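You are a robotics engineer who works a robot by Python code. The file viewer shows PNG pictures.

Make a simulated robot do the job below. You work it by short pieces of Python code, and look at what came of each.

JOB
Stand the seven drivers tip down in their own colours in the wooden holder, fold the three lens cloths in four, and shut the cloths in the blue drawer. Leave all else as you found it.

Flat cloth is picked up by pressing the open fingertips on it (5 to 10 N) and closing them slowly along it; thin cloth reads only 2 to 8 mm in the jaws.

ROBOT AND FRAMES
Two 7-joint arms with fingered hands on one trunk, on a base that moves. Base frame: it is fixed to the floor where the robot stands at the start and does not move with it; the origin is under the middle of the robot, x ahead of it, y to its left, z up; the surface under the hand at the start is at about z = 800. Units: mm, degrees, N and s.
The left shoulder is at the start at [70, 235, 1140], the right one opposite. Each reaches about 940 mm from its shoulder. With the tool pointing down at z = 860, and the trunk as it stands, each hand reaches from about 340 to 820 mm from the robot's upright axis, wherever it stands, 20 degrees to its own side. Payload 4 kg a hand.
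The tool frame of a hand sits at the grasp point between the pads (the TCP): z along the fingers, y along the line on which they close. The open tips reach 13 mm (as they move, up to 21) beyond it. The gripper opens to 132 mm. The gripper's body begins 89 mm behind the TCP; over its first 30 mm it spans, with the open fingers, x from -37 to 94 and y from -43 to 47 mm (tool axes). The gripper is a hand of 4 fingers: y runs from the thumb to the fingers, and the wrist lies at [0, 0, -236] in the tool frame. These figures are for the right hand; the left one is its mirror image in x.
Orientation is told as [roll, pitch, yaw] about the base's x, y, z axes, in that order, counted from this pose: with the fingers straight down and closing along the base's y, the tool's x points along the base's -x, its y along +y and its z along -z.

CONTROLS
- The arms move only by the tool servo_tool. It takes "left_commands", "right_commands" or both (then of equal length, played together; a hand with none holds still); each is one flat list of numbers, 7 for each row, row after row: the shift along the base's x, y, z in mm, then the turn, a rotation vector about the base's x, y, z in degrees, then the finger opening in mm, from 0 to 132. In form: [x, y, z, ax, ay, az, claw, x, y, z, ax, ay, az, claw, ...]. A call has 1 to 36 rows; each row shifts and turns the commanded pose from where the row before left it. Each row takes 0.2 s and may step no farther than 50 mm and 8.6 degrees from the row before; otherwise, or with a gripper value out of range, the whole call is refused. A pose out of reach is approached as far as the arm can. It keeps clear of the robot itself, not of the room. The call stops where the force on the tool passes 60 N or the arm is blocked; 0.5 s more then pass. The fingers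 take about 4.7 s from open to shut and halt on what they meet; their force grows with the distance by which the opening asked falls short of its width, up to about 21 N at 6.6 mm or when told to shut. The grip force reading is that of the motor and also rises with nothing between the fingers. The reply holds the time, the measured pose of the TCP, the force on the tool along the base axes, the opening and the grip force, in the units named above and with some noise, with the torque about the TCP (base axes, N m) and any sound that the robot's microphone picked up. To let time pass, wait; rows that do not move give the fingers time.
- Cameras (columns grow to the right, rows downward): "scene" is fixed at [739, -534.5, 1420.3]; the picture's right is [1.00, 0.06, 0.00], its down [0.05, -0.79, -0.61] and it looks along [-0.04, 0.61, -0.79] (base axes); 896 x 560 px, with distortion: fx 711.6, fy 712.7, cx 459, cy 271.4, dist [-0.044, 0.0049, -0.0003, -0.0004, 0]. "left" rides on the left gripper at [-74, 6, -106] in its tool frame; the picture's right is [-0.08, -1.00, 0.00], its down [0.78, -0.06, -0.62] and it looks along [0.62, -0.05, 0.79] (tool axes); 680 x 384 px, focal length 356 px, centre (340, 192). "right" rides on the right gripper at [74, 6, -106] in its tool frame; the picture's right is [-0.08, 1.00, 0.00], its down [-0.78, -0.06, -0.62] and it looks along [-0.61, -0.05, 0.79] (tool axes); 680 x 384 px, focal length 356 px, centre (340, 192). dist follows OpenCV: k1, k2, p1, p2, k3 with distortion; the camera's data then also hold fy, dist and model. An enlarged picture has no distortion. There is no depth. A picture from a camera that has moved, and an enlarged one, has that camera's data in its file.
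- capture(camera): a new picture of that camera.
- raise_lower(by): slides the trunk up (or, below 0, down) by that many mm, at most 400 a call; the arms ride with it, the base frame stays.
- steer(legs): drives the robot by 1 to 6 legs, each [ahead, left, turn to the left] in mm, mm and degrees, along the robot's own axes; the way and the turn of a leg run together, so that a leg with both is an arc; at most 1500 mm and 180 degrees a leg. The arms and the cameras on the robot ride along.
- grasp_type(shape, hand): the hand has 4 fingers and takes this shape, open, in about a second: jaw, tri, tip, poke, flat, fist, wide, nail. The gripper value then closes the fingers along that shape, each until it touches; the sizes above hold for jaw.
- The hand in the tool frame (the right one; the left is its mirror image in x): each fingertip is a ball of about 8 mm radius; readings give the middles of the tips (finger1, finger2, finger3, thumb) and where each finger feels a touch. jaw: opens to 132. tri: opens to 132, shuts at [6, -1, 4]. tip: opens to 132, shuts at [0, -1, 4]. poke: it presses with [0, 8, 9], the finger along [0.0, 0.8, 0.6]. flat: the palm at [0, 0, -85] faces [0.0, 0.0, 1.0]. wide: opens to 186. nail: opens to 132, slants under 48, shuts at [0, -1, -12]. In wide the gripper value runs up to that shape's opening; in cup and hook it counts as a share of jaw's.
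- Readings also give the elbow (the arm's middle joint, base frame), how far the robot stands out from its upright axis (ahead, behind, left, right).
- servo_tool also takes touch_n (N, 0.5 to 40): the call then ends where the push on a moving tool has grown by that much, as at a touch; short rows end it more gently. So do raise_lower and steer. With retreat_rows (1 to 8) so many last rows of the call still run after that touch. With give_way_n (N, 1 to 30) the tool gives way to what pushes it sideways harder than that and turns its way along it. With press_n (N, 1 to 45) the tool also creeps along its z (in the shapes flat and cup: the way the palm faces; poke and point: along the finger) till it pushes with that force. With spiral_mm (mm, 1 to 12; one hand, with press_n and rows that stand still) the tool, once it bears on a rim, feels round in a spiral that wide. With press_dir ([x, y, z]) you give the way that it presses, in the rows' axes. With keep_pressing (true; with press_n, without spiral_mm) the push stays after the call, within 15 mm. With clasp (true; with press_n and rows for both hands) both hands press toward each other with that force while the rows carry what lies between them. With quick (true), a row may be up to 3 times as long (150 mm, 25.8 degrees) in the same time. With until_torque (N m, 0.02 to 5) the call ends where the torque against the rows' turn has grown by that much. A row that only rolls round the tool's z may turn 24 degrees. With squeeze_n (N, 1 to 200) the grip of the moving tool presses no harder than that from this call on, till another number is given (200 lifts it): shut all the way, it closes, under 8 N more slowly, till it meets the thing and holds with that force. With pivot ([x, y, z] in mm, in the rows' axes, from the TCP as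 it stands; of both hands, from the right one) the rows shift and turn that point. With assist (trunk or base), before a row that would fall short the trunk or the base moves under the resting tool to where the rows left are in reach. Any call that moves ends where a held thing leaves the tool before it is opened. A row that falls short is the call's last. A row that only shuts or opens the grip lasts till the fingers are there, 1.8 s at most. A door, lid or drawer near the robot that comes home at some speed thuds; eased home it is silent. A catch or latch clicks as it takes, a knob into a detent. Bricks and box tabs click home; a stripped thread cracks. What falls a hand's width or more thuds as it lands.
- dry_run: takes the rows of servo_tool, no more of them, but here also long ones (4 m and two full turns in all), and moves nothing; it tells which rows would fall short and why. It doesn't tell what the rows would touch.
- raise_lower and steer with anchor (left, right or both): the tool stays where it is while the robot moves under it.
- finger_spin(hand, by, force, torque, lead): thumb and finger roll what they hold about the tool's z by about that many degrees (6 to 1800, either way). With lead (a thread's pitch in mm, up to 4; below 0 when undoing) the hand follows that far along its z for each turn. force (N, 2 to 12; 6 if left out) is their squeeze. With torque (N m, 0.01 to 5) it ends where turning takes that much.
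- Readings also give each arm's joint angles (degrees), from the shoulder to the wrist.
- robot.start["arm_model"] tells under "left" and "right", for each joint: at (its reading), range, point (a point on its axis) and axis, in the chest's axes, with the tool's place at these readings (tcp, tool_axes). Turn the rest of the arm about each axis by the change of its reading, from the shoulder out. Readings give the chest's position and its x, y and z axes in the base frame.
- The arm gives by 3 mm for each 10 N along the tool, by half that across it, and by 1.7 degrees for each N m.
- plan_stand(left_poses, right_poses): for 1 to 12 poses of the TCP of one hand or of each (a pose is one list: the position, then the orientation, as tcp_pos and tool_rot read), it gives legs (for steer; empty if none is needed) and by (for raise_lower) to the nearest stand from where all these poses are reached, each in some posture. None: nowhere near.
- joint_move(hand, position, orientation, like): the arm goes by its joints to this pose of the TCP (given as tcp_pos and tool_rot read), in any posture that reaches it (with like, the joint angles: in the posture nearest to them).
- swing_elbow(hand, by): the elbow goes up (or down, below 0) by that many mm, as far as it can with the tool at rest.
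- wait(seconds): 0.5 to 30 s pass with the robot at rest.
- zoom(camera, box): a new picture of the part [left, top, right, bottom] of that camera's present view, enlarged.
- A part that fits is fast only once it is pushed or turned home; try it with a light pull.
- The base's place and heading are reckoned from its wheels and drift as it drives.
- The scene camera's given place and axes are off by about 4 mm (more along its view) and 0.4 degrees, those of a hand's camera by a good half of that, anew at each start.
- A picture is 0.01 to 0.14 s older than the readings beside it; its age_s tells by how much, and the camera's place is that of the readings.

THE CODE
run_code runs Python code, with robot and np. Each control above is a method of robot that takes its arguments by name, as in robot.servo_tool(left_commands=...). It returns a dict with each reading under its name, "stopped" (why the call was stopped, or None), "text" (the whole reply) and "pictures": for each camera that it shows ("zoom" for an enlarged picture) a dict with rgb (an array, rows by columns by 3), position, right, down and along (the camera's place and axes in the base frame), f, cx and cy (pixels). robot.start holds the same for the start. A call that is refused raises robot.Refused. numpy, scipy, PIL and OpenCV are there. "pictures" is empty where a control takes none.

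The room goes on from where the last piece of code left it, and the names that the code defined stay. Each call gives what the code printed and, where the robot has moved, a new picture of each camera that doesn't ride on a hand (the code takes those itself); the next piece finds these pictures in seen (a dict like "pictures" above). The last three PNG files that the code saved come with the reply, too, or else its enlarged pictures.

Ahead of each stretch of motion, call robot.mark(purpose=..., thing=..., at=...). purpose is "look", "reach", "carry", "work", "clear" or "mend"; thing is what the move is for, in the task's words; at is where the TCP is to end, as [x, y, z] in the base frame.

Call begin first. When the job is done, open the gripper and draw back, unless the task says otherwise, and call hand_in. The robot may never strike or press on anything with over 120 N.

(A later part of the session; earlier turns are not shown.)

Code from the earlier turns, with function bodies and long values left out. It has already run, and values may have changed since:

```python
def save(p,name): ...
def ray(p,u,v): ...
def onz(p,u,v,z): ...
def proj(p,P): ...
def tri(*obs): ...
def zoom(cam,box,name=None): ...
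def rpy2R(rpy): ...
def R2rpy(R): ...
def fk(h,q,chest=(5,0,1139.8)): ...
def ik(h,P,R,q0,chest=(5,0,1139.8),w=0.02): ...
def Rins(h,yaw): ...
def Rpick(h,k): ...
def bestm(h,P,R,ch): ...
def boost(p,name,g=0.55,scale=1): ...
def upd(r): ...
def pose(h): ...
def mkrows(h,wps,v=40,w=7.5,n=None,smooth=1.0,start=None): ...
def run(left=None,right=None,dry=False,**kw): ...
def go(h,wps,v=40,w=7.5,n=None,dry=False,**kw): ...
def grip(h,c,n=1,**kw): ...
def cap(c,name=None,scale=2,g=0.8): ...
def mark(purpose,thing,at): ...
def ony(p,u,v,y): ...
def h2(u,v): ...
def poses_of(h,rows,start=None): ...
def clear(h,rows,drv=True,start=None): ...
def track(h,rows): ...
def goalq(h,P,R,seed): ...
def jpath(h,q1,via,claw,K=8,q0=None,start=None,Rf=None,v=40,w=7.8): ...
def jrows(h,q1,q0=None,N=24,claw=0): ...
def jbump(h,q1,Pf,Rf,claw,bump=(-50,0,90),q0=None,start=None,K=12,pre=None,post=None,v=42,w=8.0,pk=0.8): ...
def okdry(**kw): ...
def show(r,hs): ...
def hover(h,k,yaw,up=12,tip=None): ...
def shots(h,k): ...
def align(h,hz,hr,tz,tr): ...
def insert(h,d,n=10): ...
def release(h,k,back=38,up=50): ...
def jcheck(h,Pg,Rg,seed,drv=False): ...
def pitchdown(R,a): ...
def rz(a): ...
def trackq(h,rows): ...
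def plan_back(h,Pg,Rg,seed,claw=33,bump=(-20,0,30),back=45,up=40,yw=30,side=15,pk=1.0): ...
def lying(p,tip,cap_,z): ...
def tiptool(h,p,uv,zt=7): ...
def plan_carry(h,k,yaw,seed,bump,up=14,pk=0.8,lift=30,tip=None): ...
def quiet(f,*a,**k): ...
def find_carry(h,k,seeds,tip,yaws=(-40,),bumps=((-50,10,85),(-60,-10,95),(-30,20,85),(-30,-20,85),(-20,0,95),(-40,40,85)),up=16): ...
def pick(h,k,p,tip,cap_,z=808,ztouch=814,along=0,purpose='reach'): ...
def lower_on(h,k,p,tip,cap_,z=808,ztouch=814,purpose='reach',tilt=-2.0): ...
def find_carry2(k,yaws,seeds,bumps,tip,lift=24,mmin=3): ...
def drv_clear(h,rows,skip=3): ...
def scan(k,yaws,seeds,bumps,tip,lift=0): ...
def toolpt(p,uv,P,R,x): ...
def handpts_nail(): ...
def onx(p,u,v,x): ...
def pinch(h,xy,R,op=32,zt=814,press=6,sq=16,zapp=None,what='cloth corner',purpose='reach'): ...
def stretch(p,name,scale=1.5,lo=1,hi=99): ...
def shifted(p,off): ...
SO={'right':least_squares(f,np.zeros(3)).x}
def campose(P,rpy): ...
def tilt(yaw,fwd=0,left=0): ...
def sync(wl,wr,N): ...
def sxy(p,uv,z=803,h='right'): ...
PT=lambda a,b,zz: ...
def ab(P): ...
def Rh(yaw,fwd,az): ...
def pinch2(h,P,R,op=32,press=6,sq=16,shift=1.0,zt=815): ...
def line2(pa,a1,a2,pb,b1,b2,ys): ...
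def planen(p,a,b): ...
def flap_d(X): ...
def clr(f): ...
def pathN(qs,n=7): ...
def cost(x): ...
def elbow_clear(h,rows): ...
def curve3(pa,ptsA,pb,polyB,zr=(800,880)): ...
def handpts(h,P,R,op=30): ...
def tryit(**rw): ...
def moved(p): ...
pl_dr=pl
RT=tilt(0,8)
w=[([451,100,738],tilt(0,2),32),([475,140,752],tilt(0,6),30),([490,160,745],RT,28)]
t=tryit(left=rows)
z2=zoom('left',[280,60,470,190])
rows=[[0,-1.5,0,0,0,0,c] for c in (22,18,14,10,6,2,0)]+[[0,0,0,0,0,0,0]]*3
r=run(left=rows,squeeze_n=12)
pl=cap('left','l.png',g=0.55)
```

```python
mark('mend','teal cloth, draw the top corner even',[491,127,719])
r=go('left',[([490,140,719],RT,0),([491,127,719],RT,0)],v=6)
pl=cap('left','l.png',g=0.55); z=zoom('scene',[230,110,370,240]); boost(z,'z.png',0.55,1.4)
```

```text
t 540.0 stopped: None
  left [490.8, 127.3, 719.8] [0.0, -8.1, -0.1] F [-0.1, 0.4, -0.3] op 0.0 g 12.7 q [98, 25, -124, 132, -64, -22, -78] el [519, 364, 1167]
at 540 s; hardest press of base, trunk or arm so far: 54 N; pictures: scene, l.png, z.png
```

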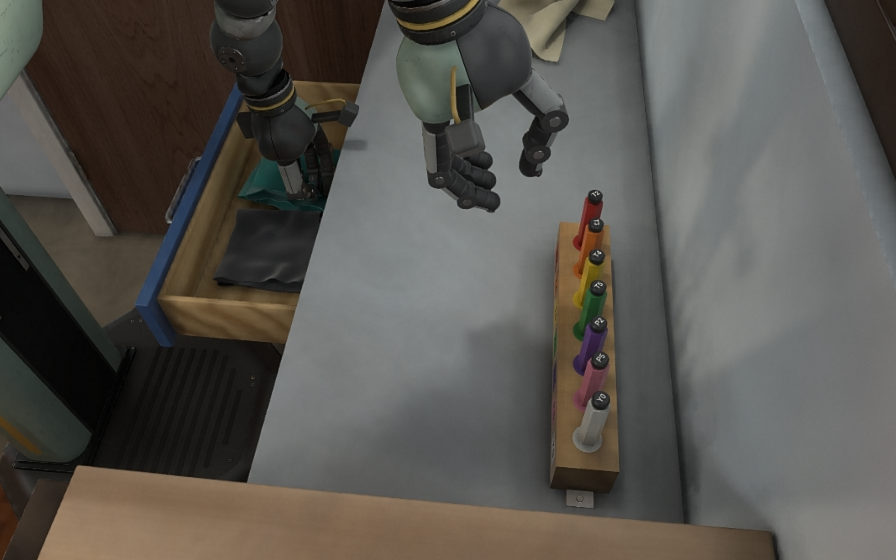

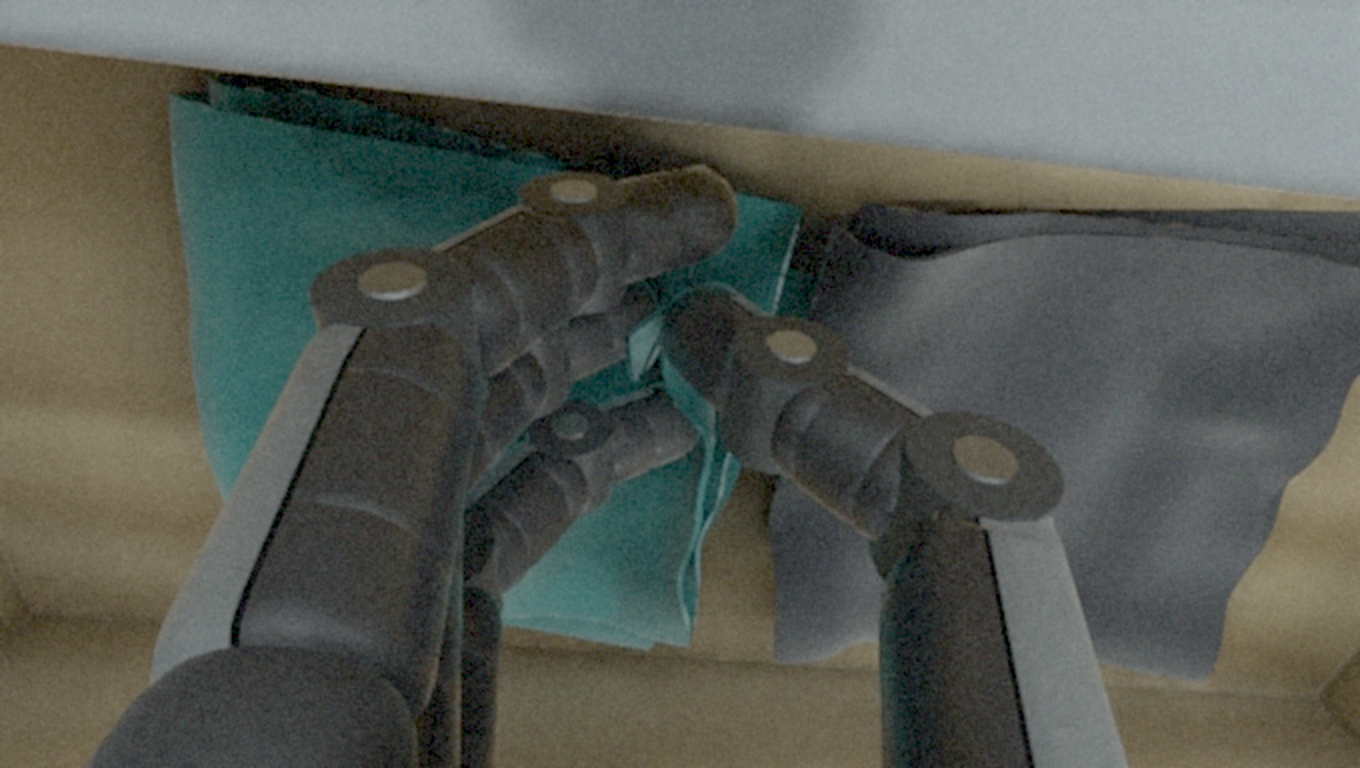

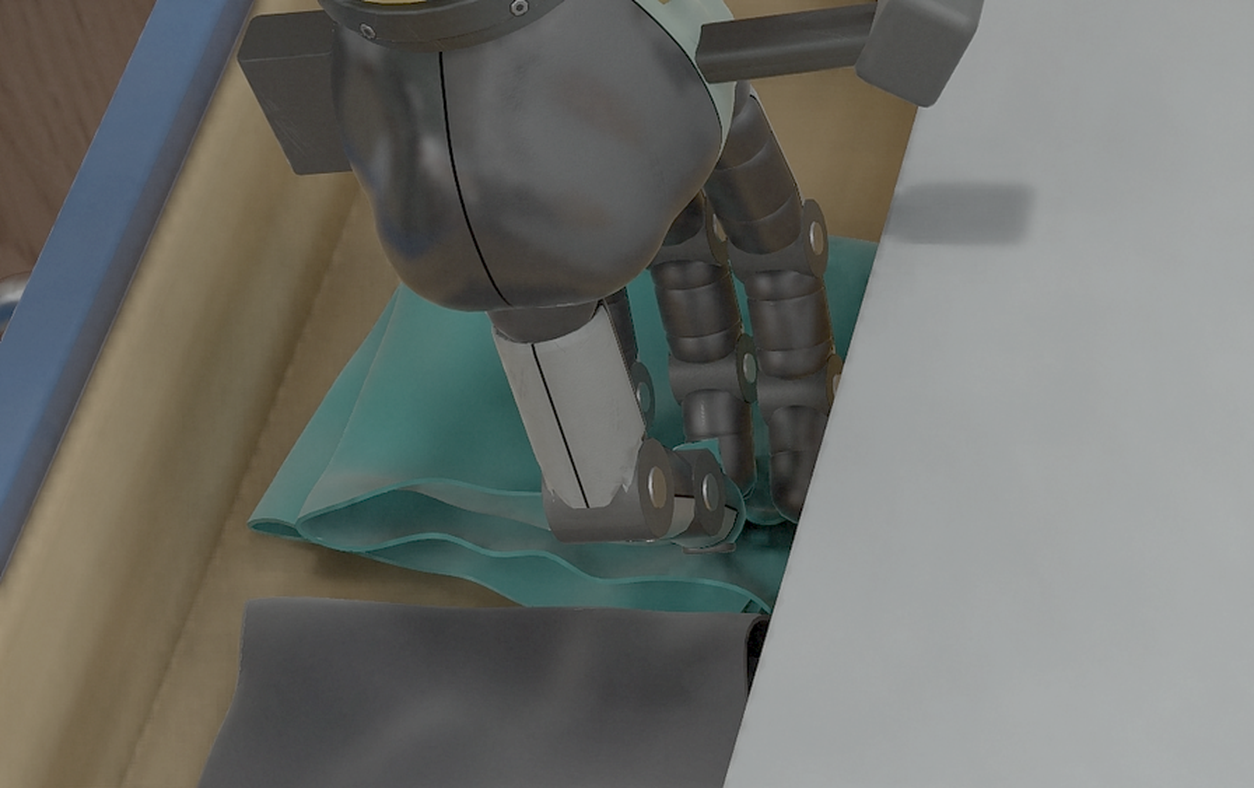

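```python
mark('clear','teal cloth, let go of the corner',[488,113,720])
r=run(left=[[-0.5,-2.4,0,0,0,0,c] for c in (6,11,16,21,26,28)]+[[0,0,0,0,0,0,28]]*2)
pl=cap('left','l.png',g=0.55); z=zoom('scene',[230,110,370,240]); boost(z,'z.png',0.55,1.4)
```

```text
t 541.8 stopped: None
  left [487.9, 112.6, 719.5] [0.0, -8.1, 0.0] F [0.3, 0.4, -0.2] op 26.8 g 0.1 q [98, 22, -122, 131, -64, -21, -76] el [525, 347, 1165]
   ['left_mean force: [0.25, 0.22, -0.18]', 'right_mean force: [0.09, -0.48, 0.09]']
at 542 s; hardest press of base, trunk or arm so far: 54 N; pictures: scene, l.png, z.png
```

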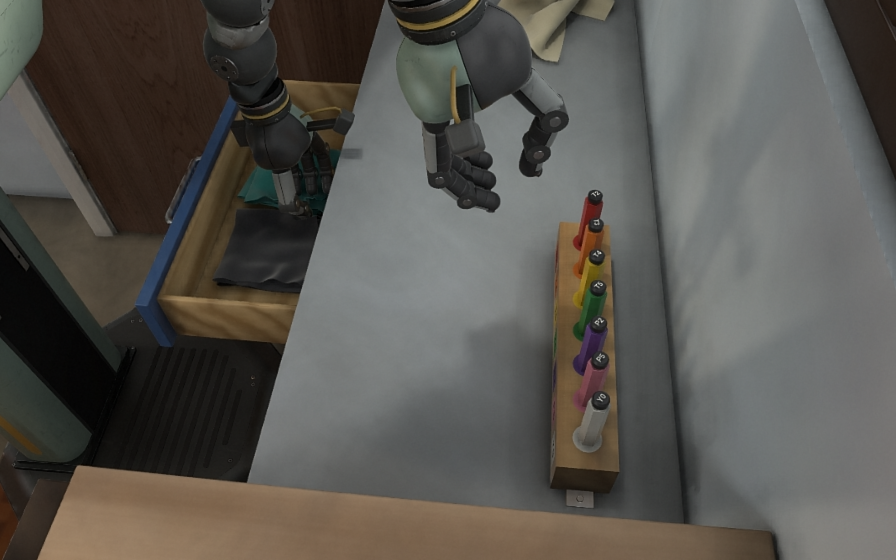

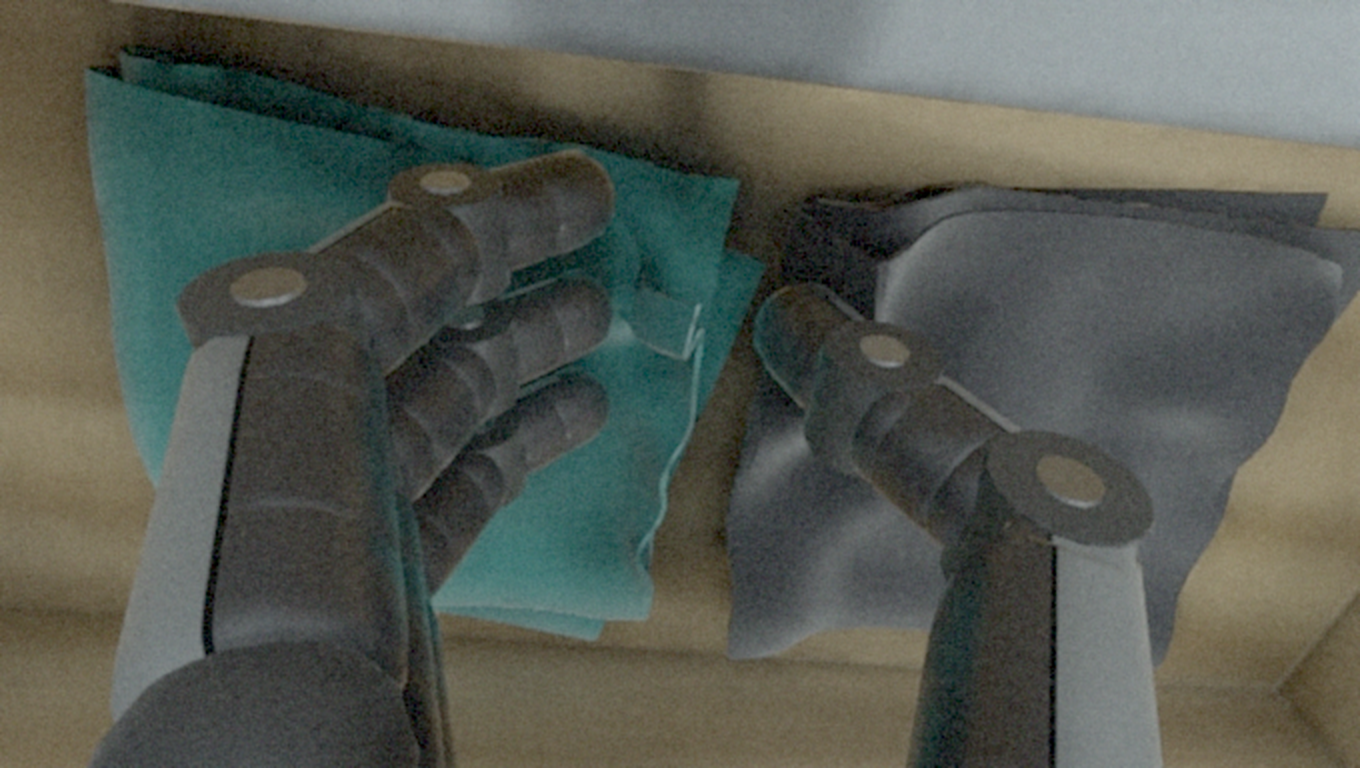

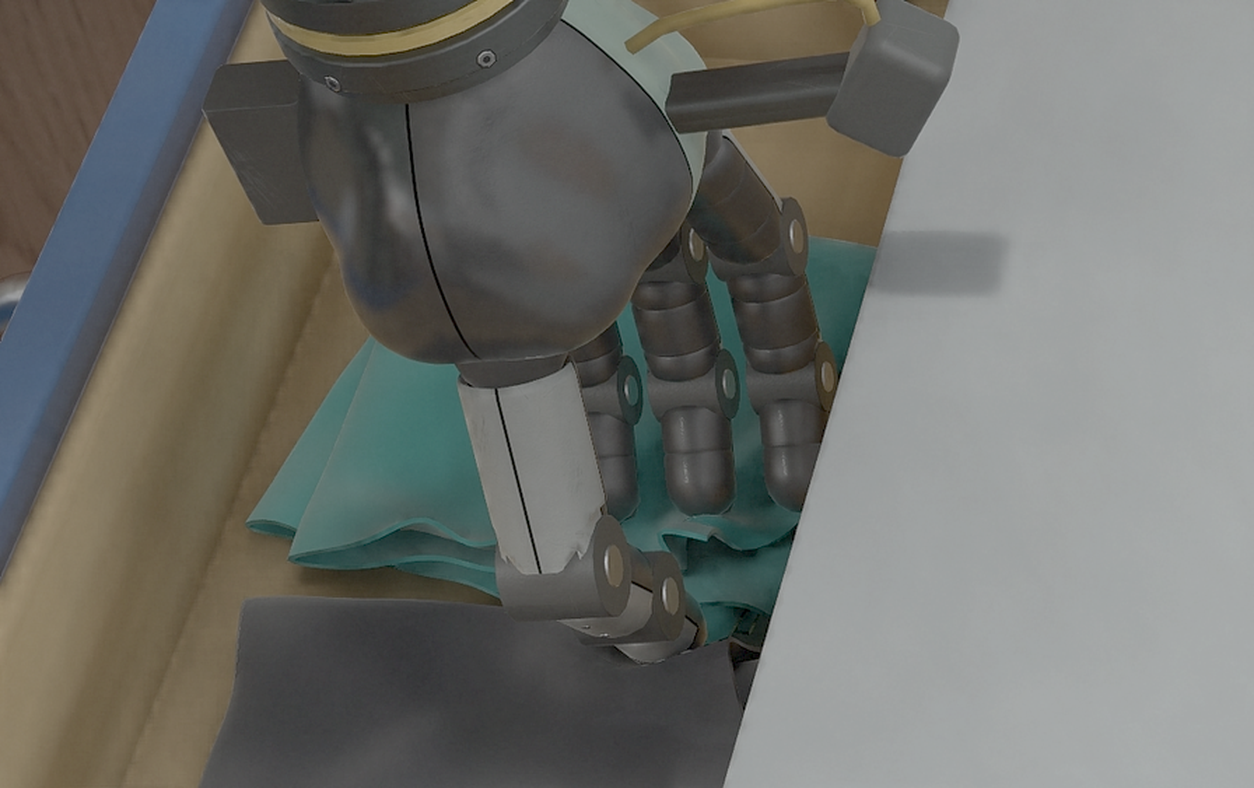

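```python
mark('clear','teal and grey cloths',[490,120,815])
r=go('left',[([488,114,750],RT,30),([490,120,815],tilt(0,12),34)],v=22)
pl=cap('left','l.png',g=0.6); z=zoom('scene',[200,110,370,310]); boost(z,'z.png',0.55,1.4); zb=zoom('scene',[470,0,640,96]); boost(zb,'zb.png',0.8,1.4)
```

```text
t 543.6 stopped: None
  left [490.6, 119.9, 815.1] [0.2, -11.9, -0.2] F [-0.2, 0.2, -0.1] op 32.2 g 0.0 q [111, 25, -115, 142, -70, -11, -67] el [505, 360, 1243]
at 544 s; hardest press of base, trunk or arm so far: 54 N; pictures: scene, l.png, z.png, zb.png
```

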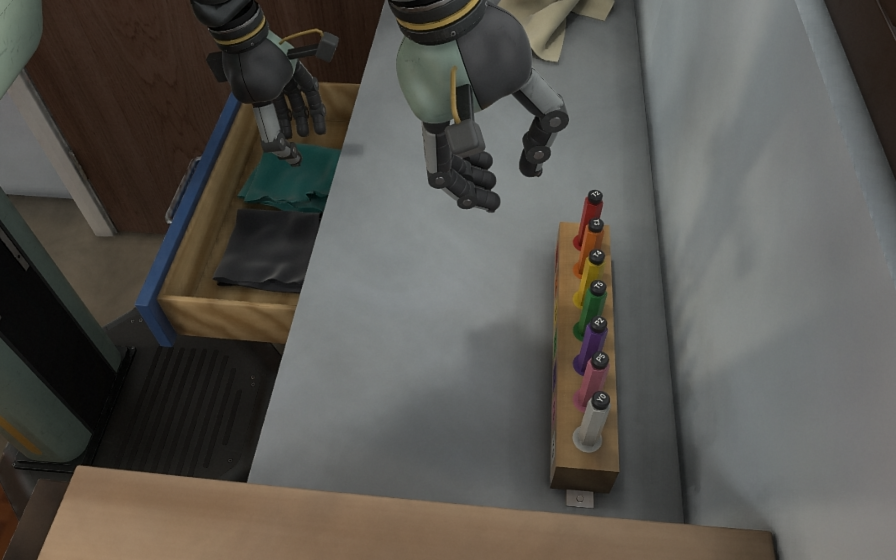

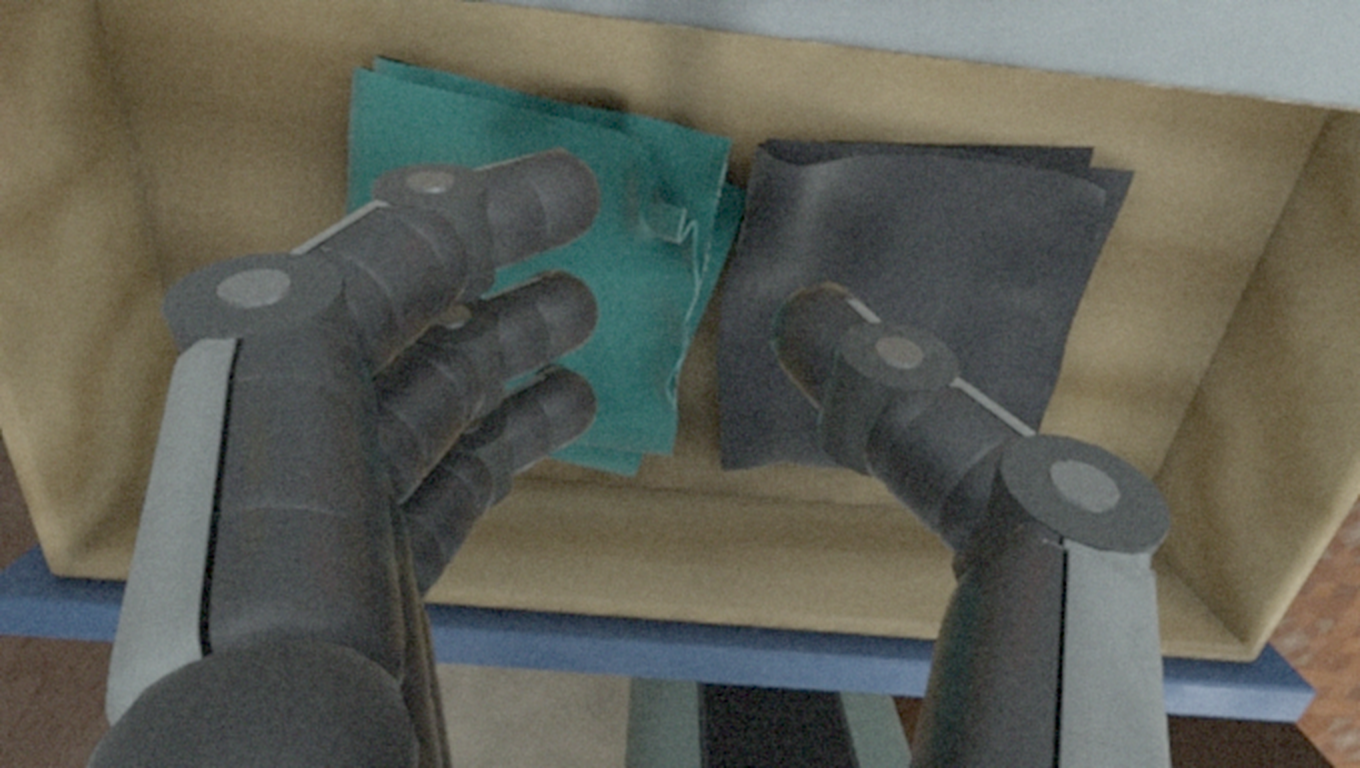

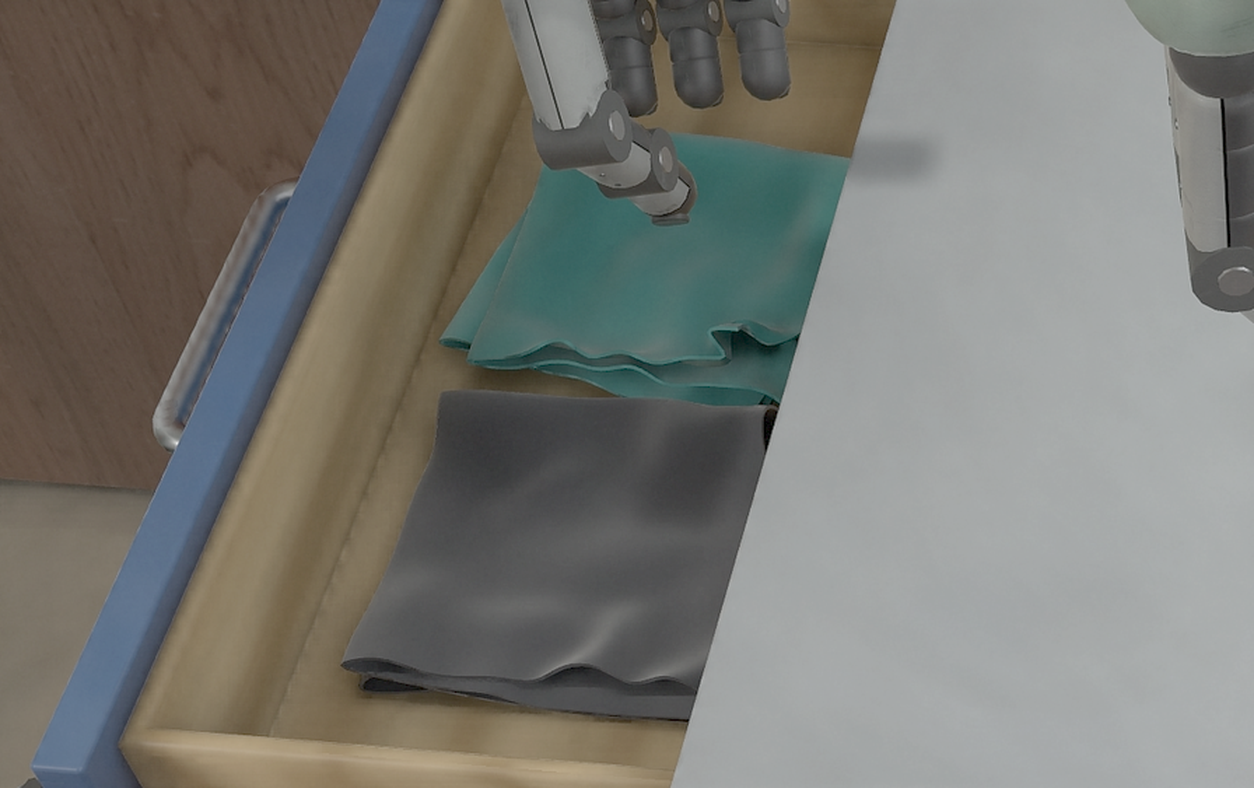

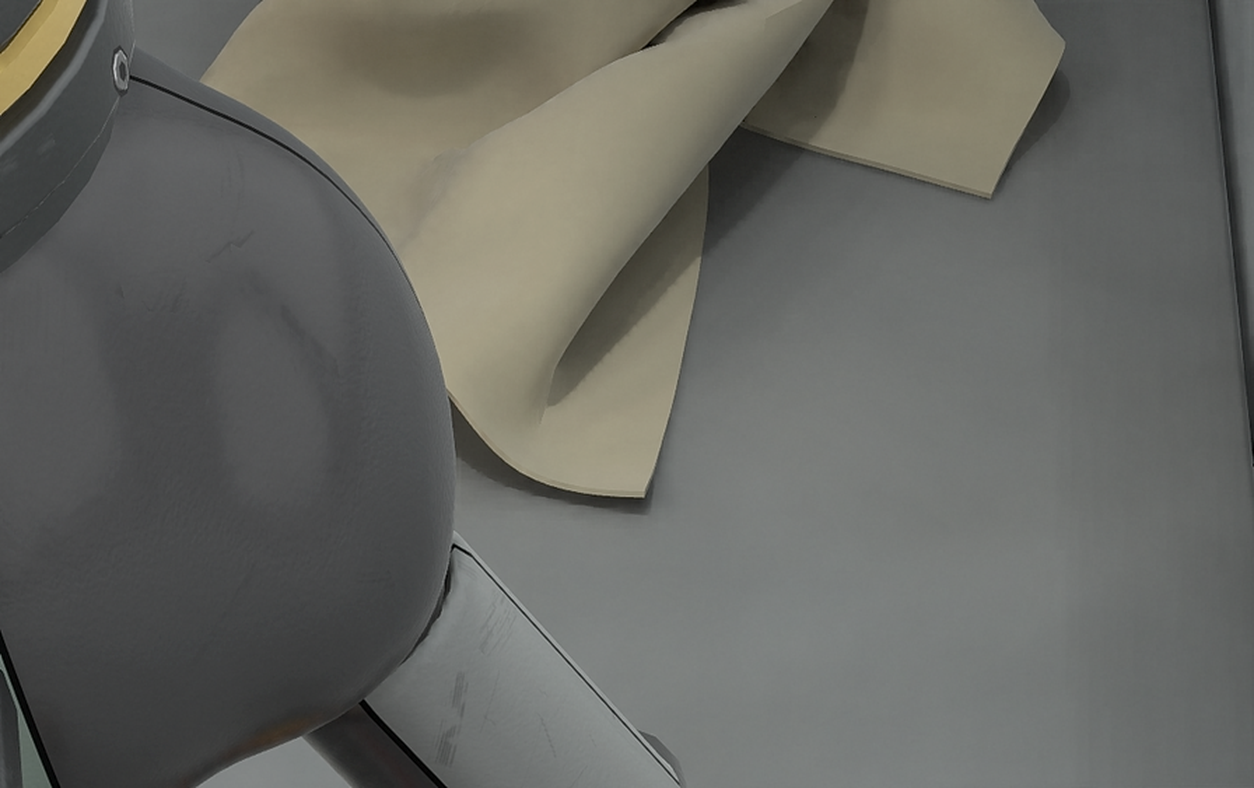

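```python
print([sxy(zb,(a/1.4,b/1.4),zz,h='left').round(0) for a,b,zz in ((645,495,805),(540,482,805),(450,395,815),(708,170,803),(550,400,805))])
RB=tilt(-8,8)
w=[([515,135,880],tilt(0,12),34),([700,260,905],tilt(-5,10),34),([800,322,880],RB,34)]
rows=mkrows('left',w,v=36); t=tryit(left=rows); print(t); c=elbow_clear('left',rows)
print(tryit(left=np.vstack([rows,[[0,12,-66,0,0,0,30]]])))
if t=='OK' and c>20:
    mark('reach','beige cloth, corner',[800,322,880]); r=run(left=rows); pl=cap('left','l.png',g=0.8); zb=zoom('scene',[470,0,640,96]); boost(zb,'zb.png',0.8,1.4)
```

```text
[array([817., 319., 805.]), array([796., 322., 805.]), array([778., 335., 815.]), array([833., 434., 803.]), array([799., 349., 805.])]
OK
elbow: flap 604 left wall 87 q end [ 113.   32. -127.   70.  -66.   22. -149.] [ 483.  404. 1241.]
OK
t 546.9 stopped: None
  left [799.6, 322.8, 879.7] [1.2, -7.9, -7.9] F [0.2, 0.0, -0.4] op 32.2 g 0.0 q [113, 34, -125, 72, -68, 20, -149] el [481, 412, 1240]
at 547 s; hardest press of base, trunk or arm so far: 54 N; pictures: scene, l.png, zb.png
```

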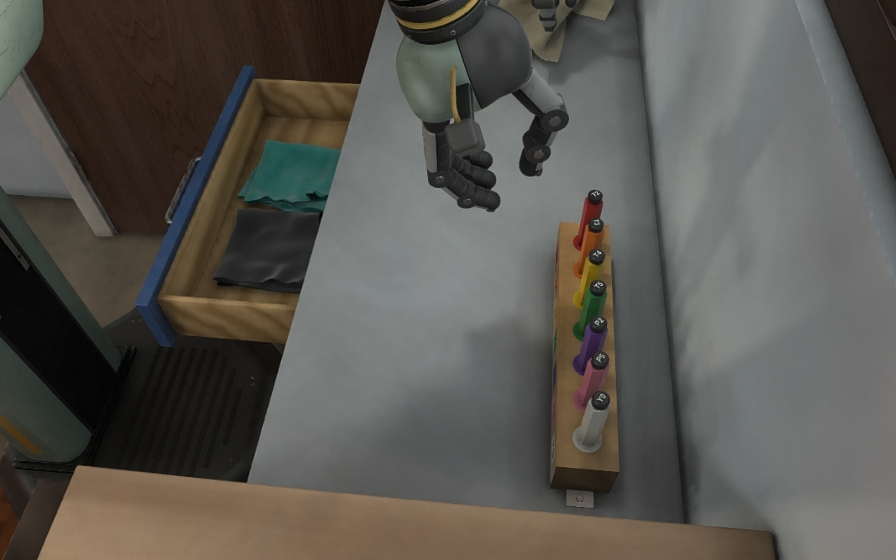

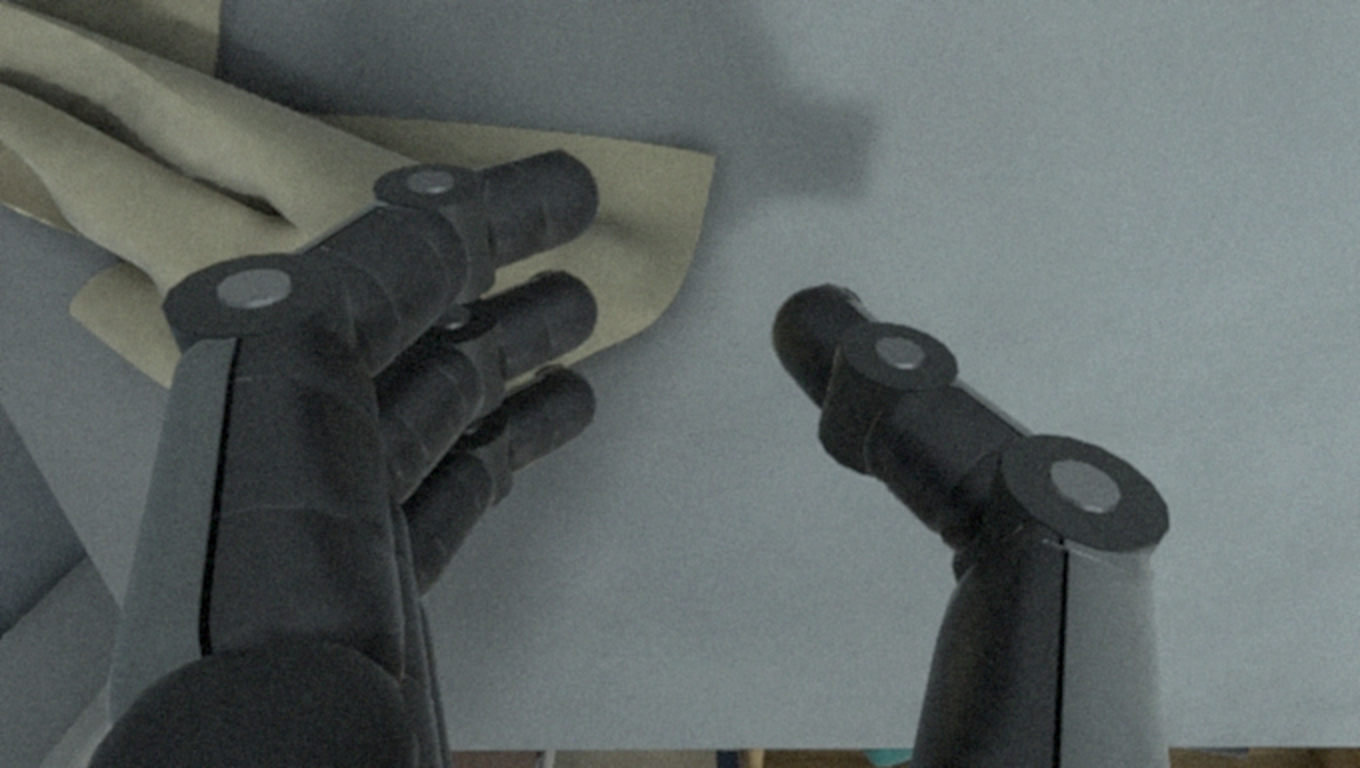

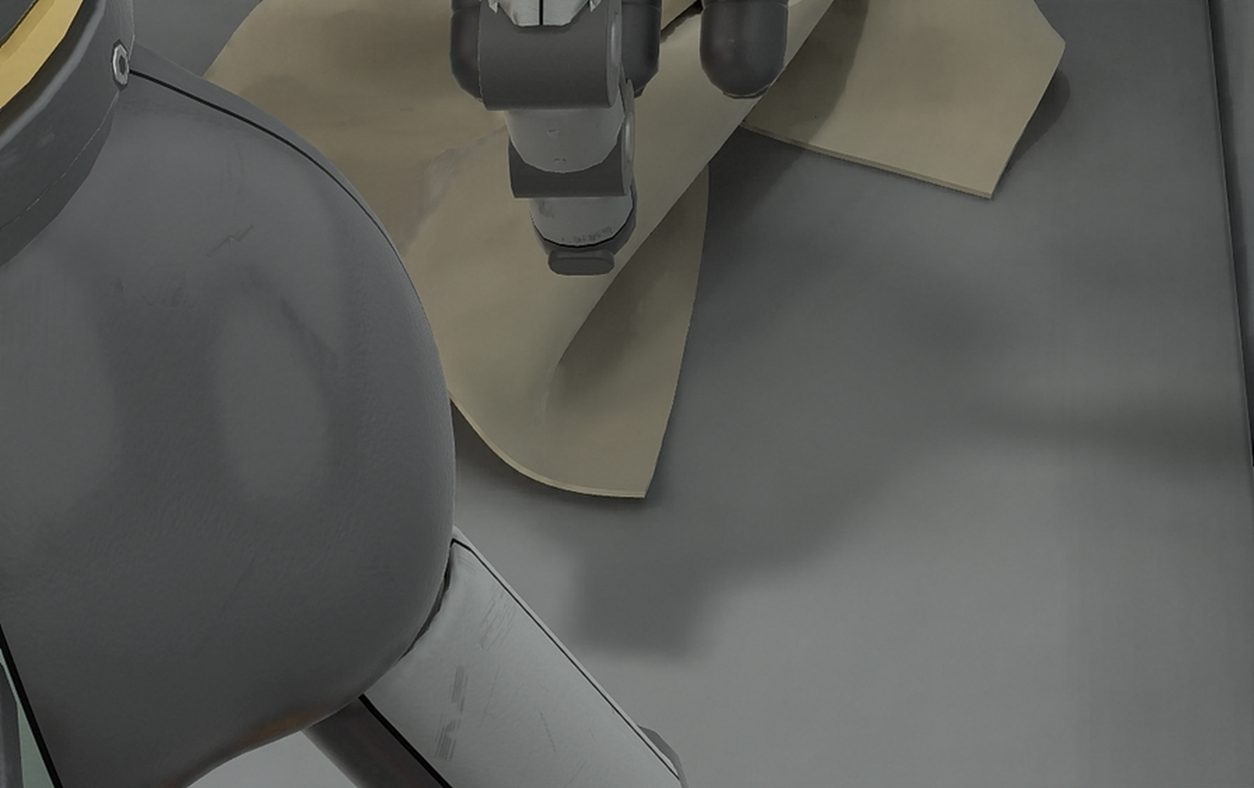

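```python
zs=shifted(zb,SO['left'])
print(tri((pl,*h2(715,157)),(zs,645/1.4,495/1.4)))
for uv in ((715,157),(700,230),(672,300),(645,328),(560,360),(560,133),(400,118),(625,235)): print(uv,[onz(pl,*h2(*uv),zz).round(0).tolist() for zz in (803,810)])
_=curve3(pl,[h2(700,230),h2(672,300),h2(645,328),h2(580,352)],zs,np.array([(645,495),(590,492),(540,480),(500,455),(450,398)])/1.4,zr=(798,840))
```

```text
(array([816.48, 314.57, 808.14]), [0.2, 0.2])
(715, 157) [[816.0, 314.0, 803.0], [817.0, 315.0, 810.0]]
(700, 230) [[796.0, 319.0, 803.0], [798.0, 319.0, 810.0]]
(672, 300) [[776.0, 328.0, 803.0], [779.0, 328.0, 810.0]]
(645, 328) [[767.0, 337.0, 803.0], [770.0, 336.0, 810.0]]
(560, 360) [[758.0, 364.0, 803.0], [761.0, 362.0, 810.0]]
(560, 133) [[824.0, 354.0, 803.0], [825.0, 353.0, 810.0]]
(400, 118) [[830.0, 395.0, 803.0], [831.0, 392.0, 810.0]]
(625, 235) [[796.0, 340.0, 803.0], [798.0, 339.0, 810.0]]
[350. 115.] 0.8 [797.4 319.2 807. ]
[336. 150.] 0.7 [781.  327.7 815.5]
[322. 164.] 19.3 [773.7 335.6 817. ]
[290. 176.] 63.4 [764.7 355.5 812. ]
at 547 s; hardest press of base, trunk or arm so far: 54 N; pictures: none, as the robot has not moved
```

```python
RB=tilt(-12,1); P=np.array([805,331.5,815])
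t=tryit(left=mkrows('left',[(P,RB,34)],v=20)); print(t)
if t=='OK':
    mark('reach','beige cloth, corner',P)
    r=pinch2('left',P,RB,op=34,press=6,sq=14,zt=816)
    r=run(left=[[0,0,0,0,0,0,0]]*2,squeeze_n=14); print(r['left_fingertips'])
    pl=cap('left','l.png',g=0.7); zb=zoom('scene',[470,0,640,96]); boost(zb,'zb.png',0.8,1.4)
```

```text
OK
t 548.3 stopped: None
  left [806.1, 331.1, 822.5] [0.1, -1.1, -11.9] F [0.1, 0.2, -0.4] op 32.2 g 0.0 q [105, 26, -130, 56, -67, 29, -160] el [512, 369, 1203]
t 551.4 stopped: None
  left [803.2, 317.4, 811.2] [0.4, -1.2, -11.9] F [0.5, 1.9, 7.5] op 6.2 g 14.1 q [104, 25, -129, 58, -66, 27, -157] el [514, 367, 1198]
[[-22.4, 5.8, 2.1], [0.5, 9.7, 3.6], [22.9, 5.7, 3.1], [-0.3, -3.7, -0.6]]
t 552.3 stopped: None
  left [803.2, 317.4, 812.0] [0.4, -1.2, -11.9] F [0.0, 1.9, 8.8] op 2.9 g 13.7 q [104, 25, -129, 58, -67, 27, -157] el [514, 367, 1199]
   ['left_mean force: [0.25, 2.08, 8.54]', 'right_mean force: [-0.04, -0.36, 0.07]']
[[-23.1, 3.1, 1.7], [0.0, 10.4, 3.9], [22.8, 3.4, 2.5], [-0.2, -2.6, 0.1]]
at 552 s; hardest press of base, trunk or arm so far: 54 N; pictures: scene, l.png, zb.png
```

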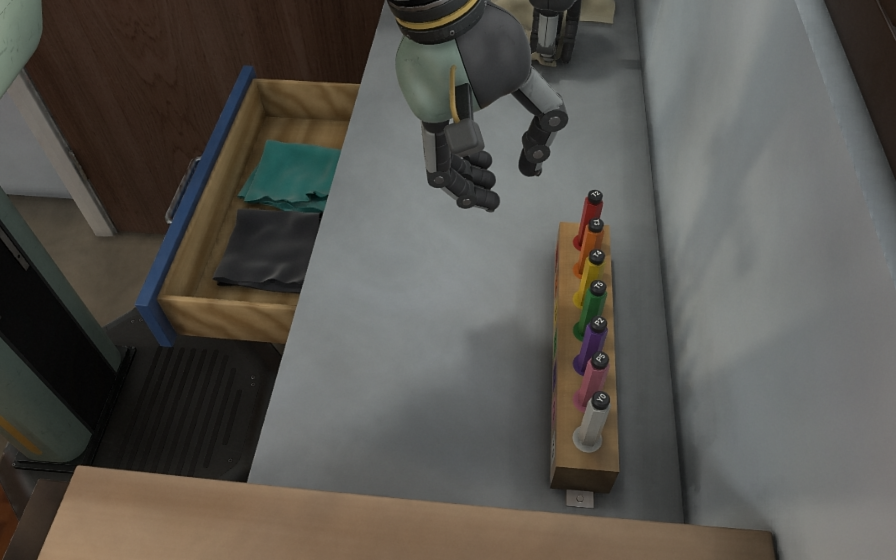

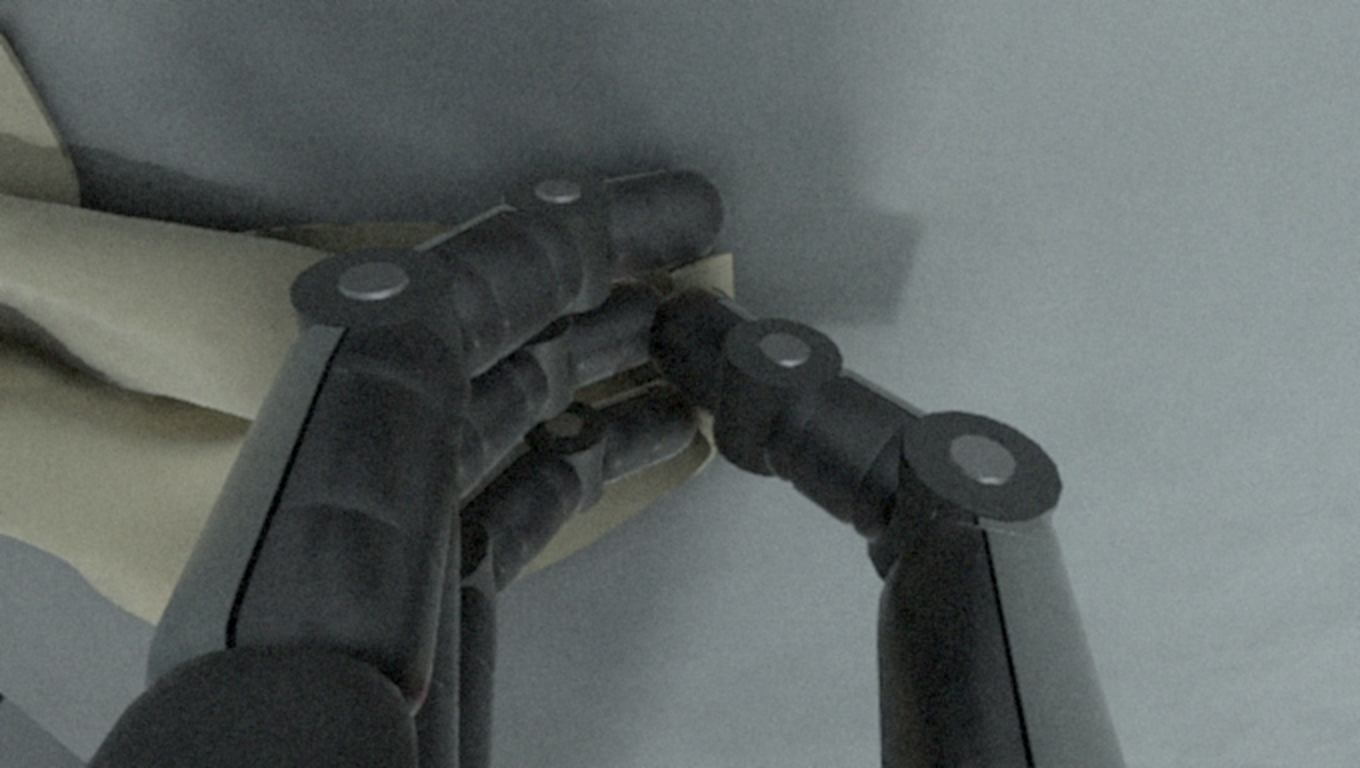

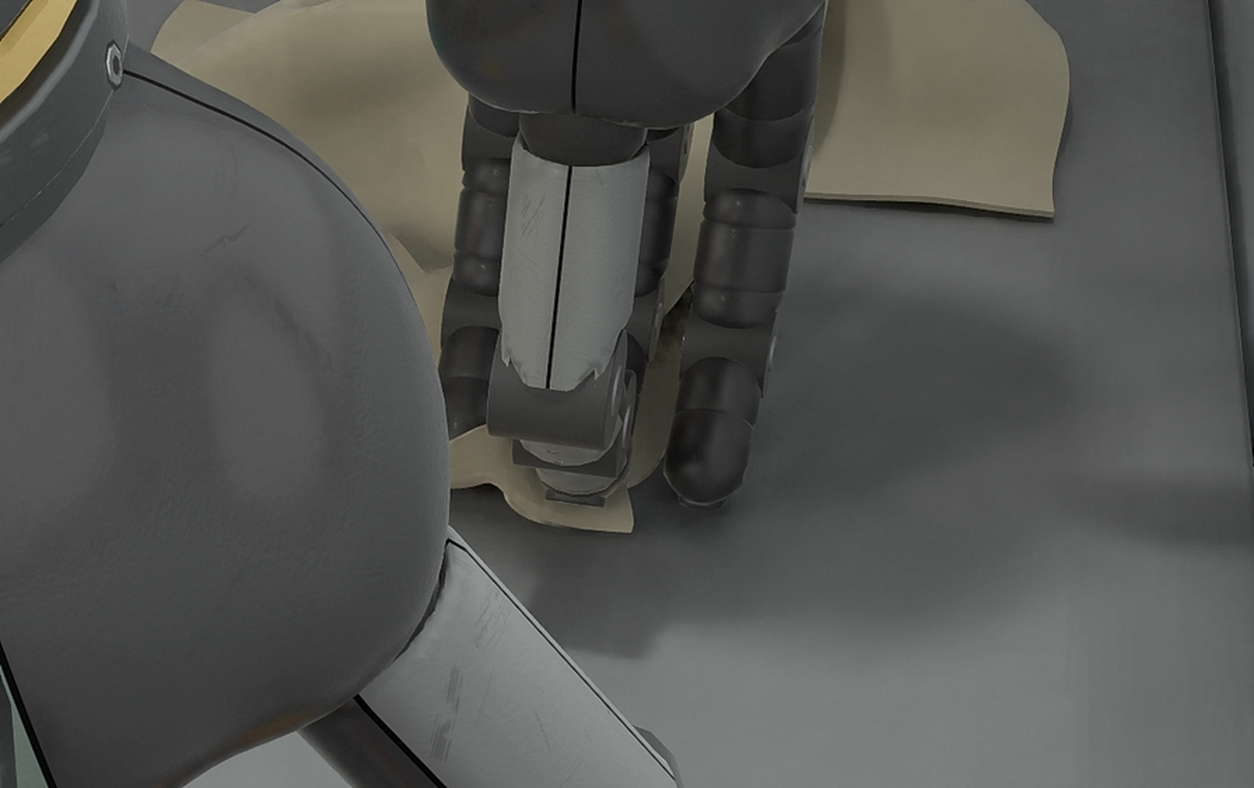

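```python
mark('carry','beige cloth, lift by its corner',[803,320,838])
r=go('left',[([803,320,838],RB,0)],v=12); print(r['left_fingertips'])
pl=cap('left','l.png',g=0.7); zb=zoom('scene',[470,0,640,96]); boost(zb,'zb.png',0.8,1.4)
```

```text
t 553.7 stopped: stopped in row 5 (left hand): the held thing left the tool; the commanded pose is now the measured one
  left [803.5, 318.8, 832.0] [-0.3, -0.7, -12.0] F [-0.1, 0.3, -0.2] op 0.8 g 3.1 q [106, 25, -130, 57, -68, 30, -159] el [512, 366, 1209]
[[-23.2, 0.8, 2.1], [0.2, 10.2, 4.8], [22.6, 2.5, 1.6], [-0.2, -2.6, 0.1]]
at 554 s; hardest press of base, trunk or arm so far: 54 N; pictures: scene, l.png, zb.png
```

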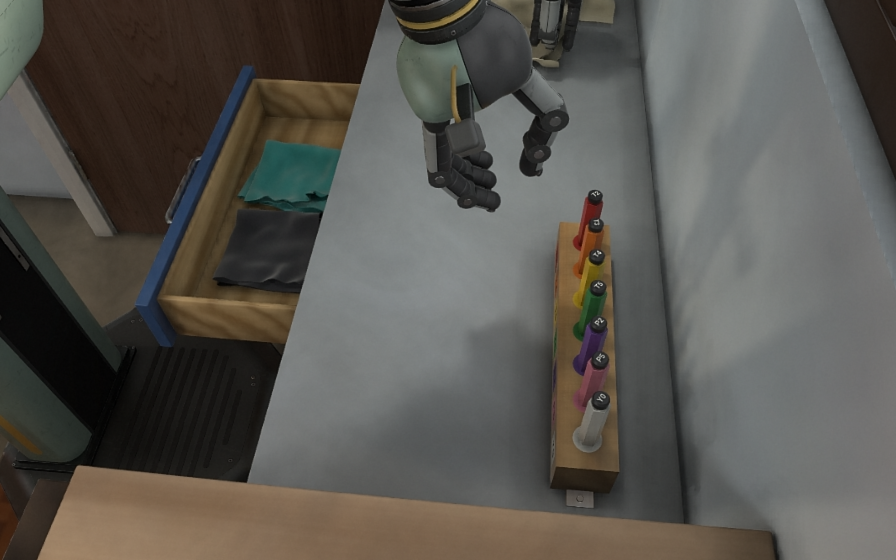

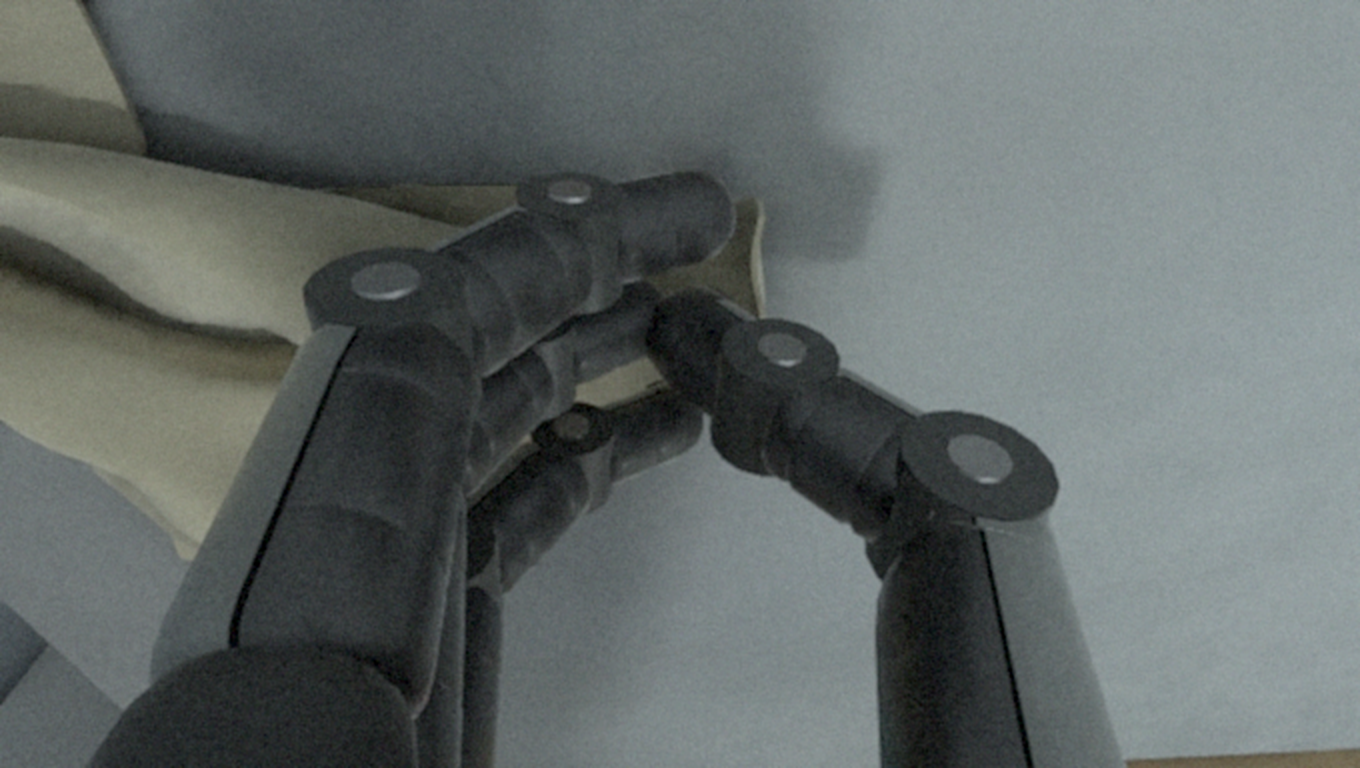

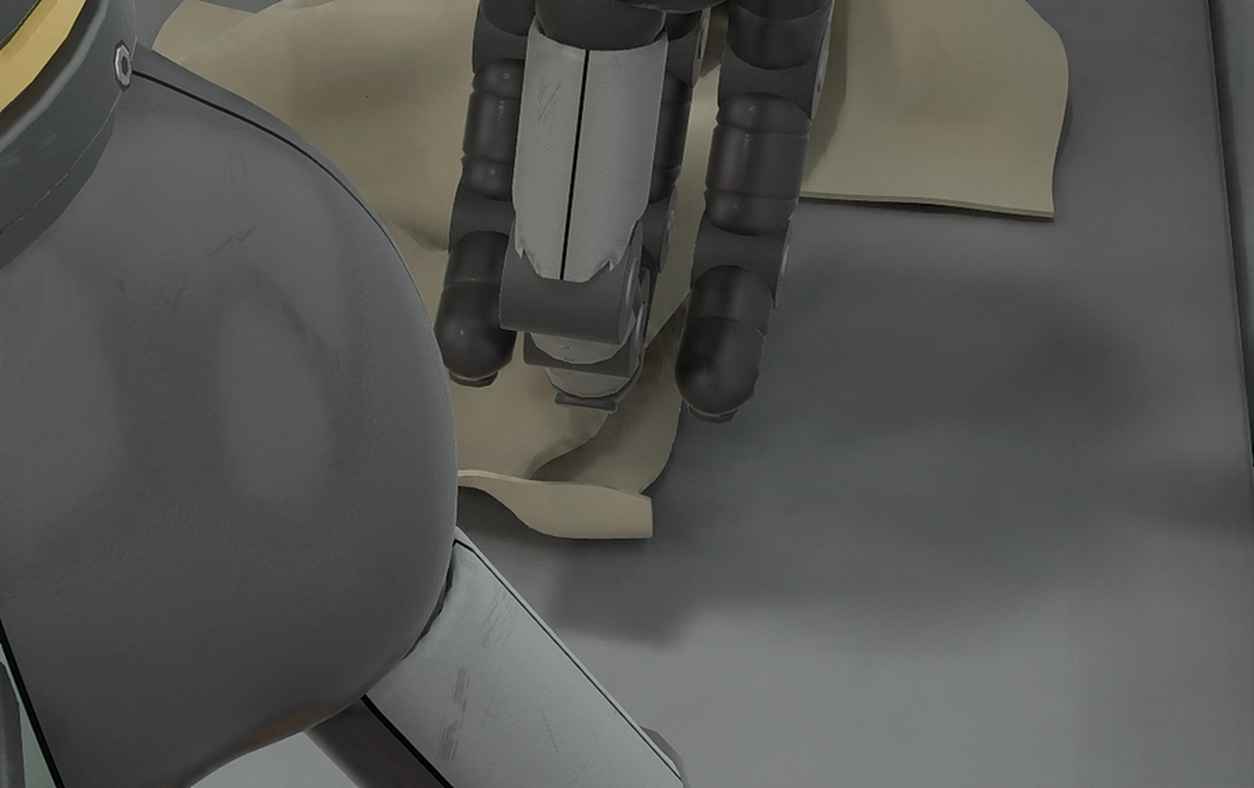

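```python
zb=zoom('scene',[515,30,585,80]); boost(zb,'zb.png',0.8,1.4); z2=zoom('left',[280,60,460,200]); boost(z2,'z2.png',0.6,1.6); pr=cap('right','r.png',g=0.8)
zs=shifted(zb,SO['left'])
print([onz(pl,*h2(*uv),zz).round(0) for uv in ((757,200),(762,310),(520,186),(330,188)) for zz in (803,812)])
```

```text
[array([817., 302., 803.]), array([821., 303., 812.]), array([791., 303., 803.]), array([797., 304., 812.]), array([826., 349., 803.]), array([829., 346., 812.]), array([831., 386., 803.]), array([834., 381., 812.])]
at 554 s; hardest press of base, trunk or arm so far: 54 N; pictures: zb.png, z2.png, r.png
```

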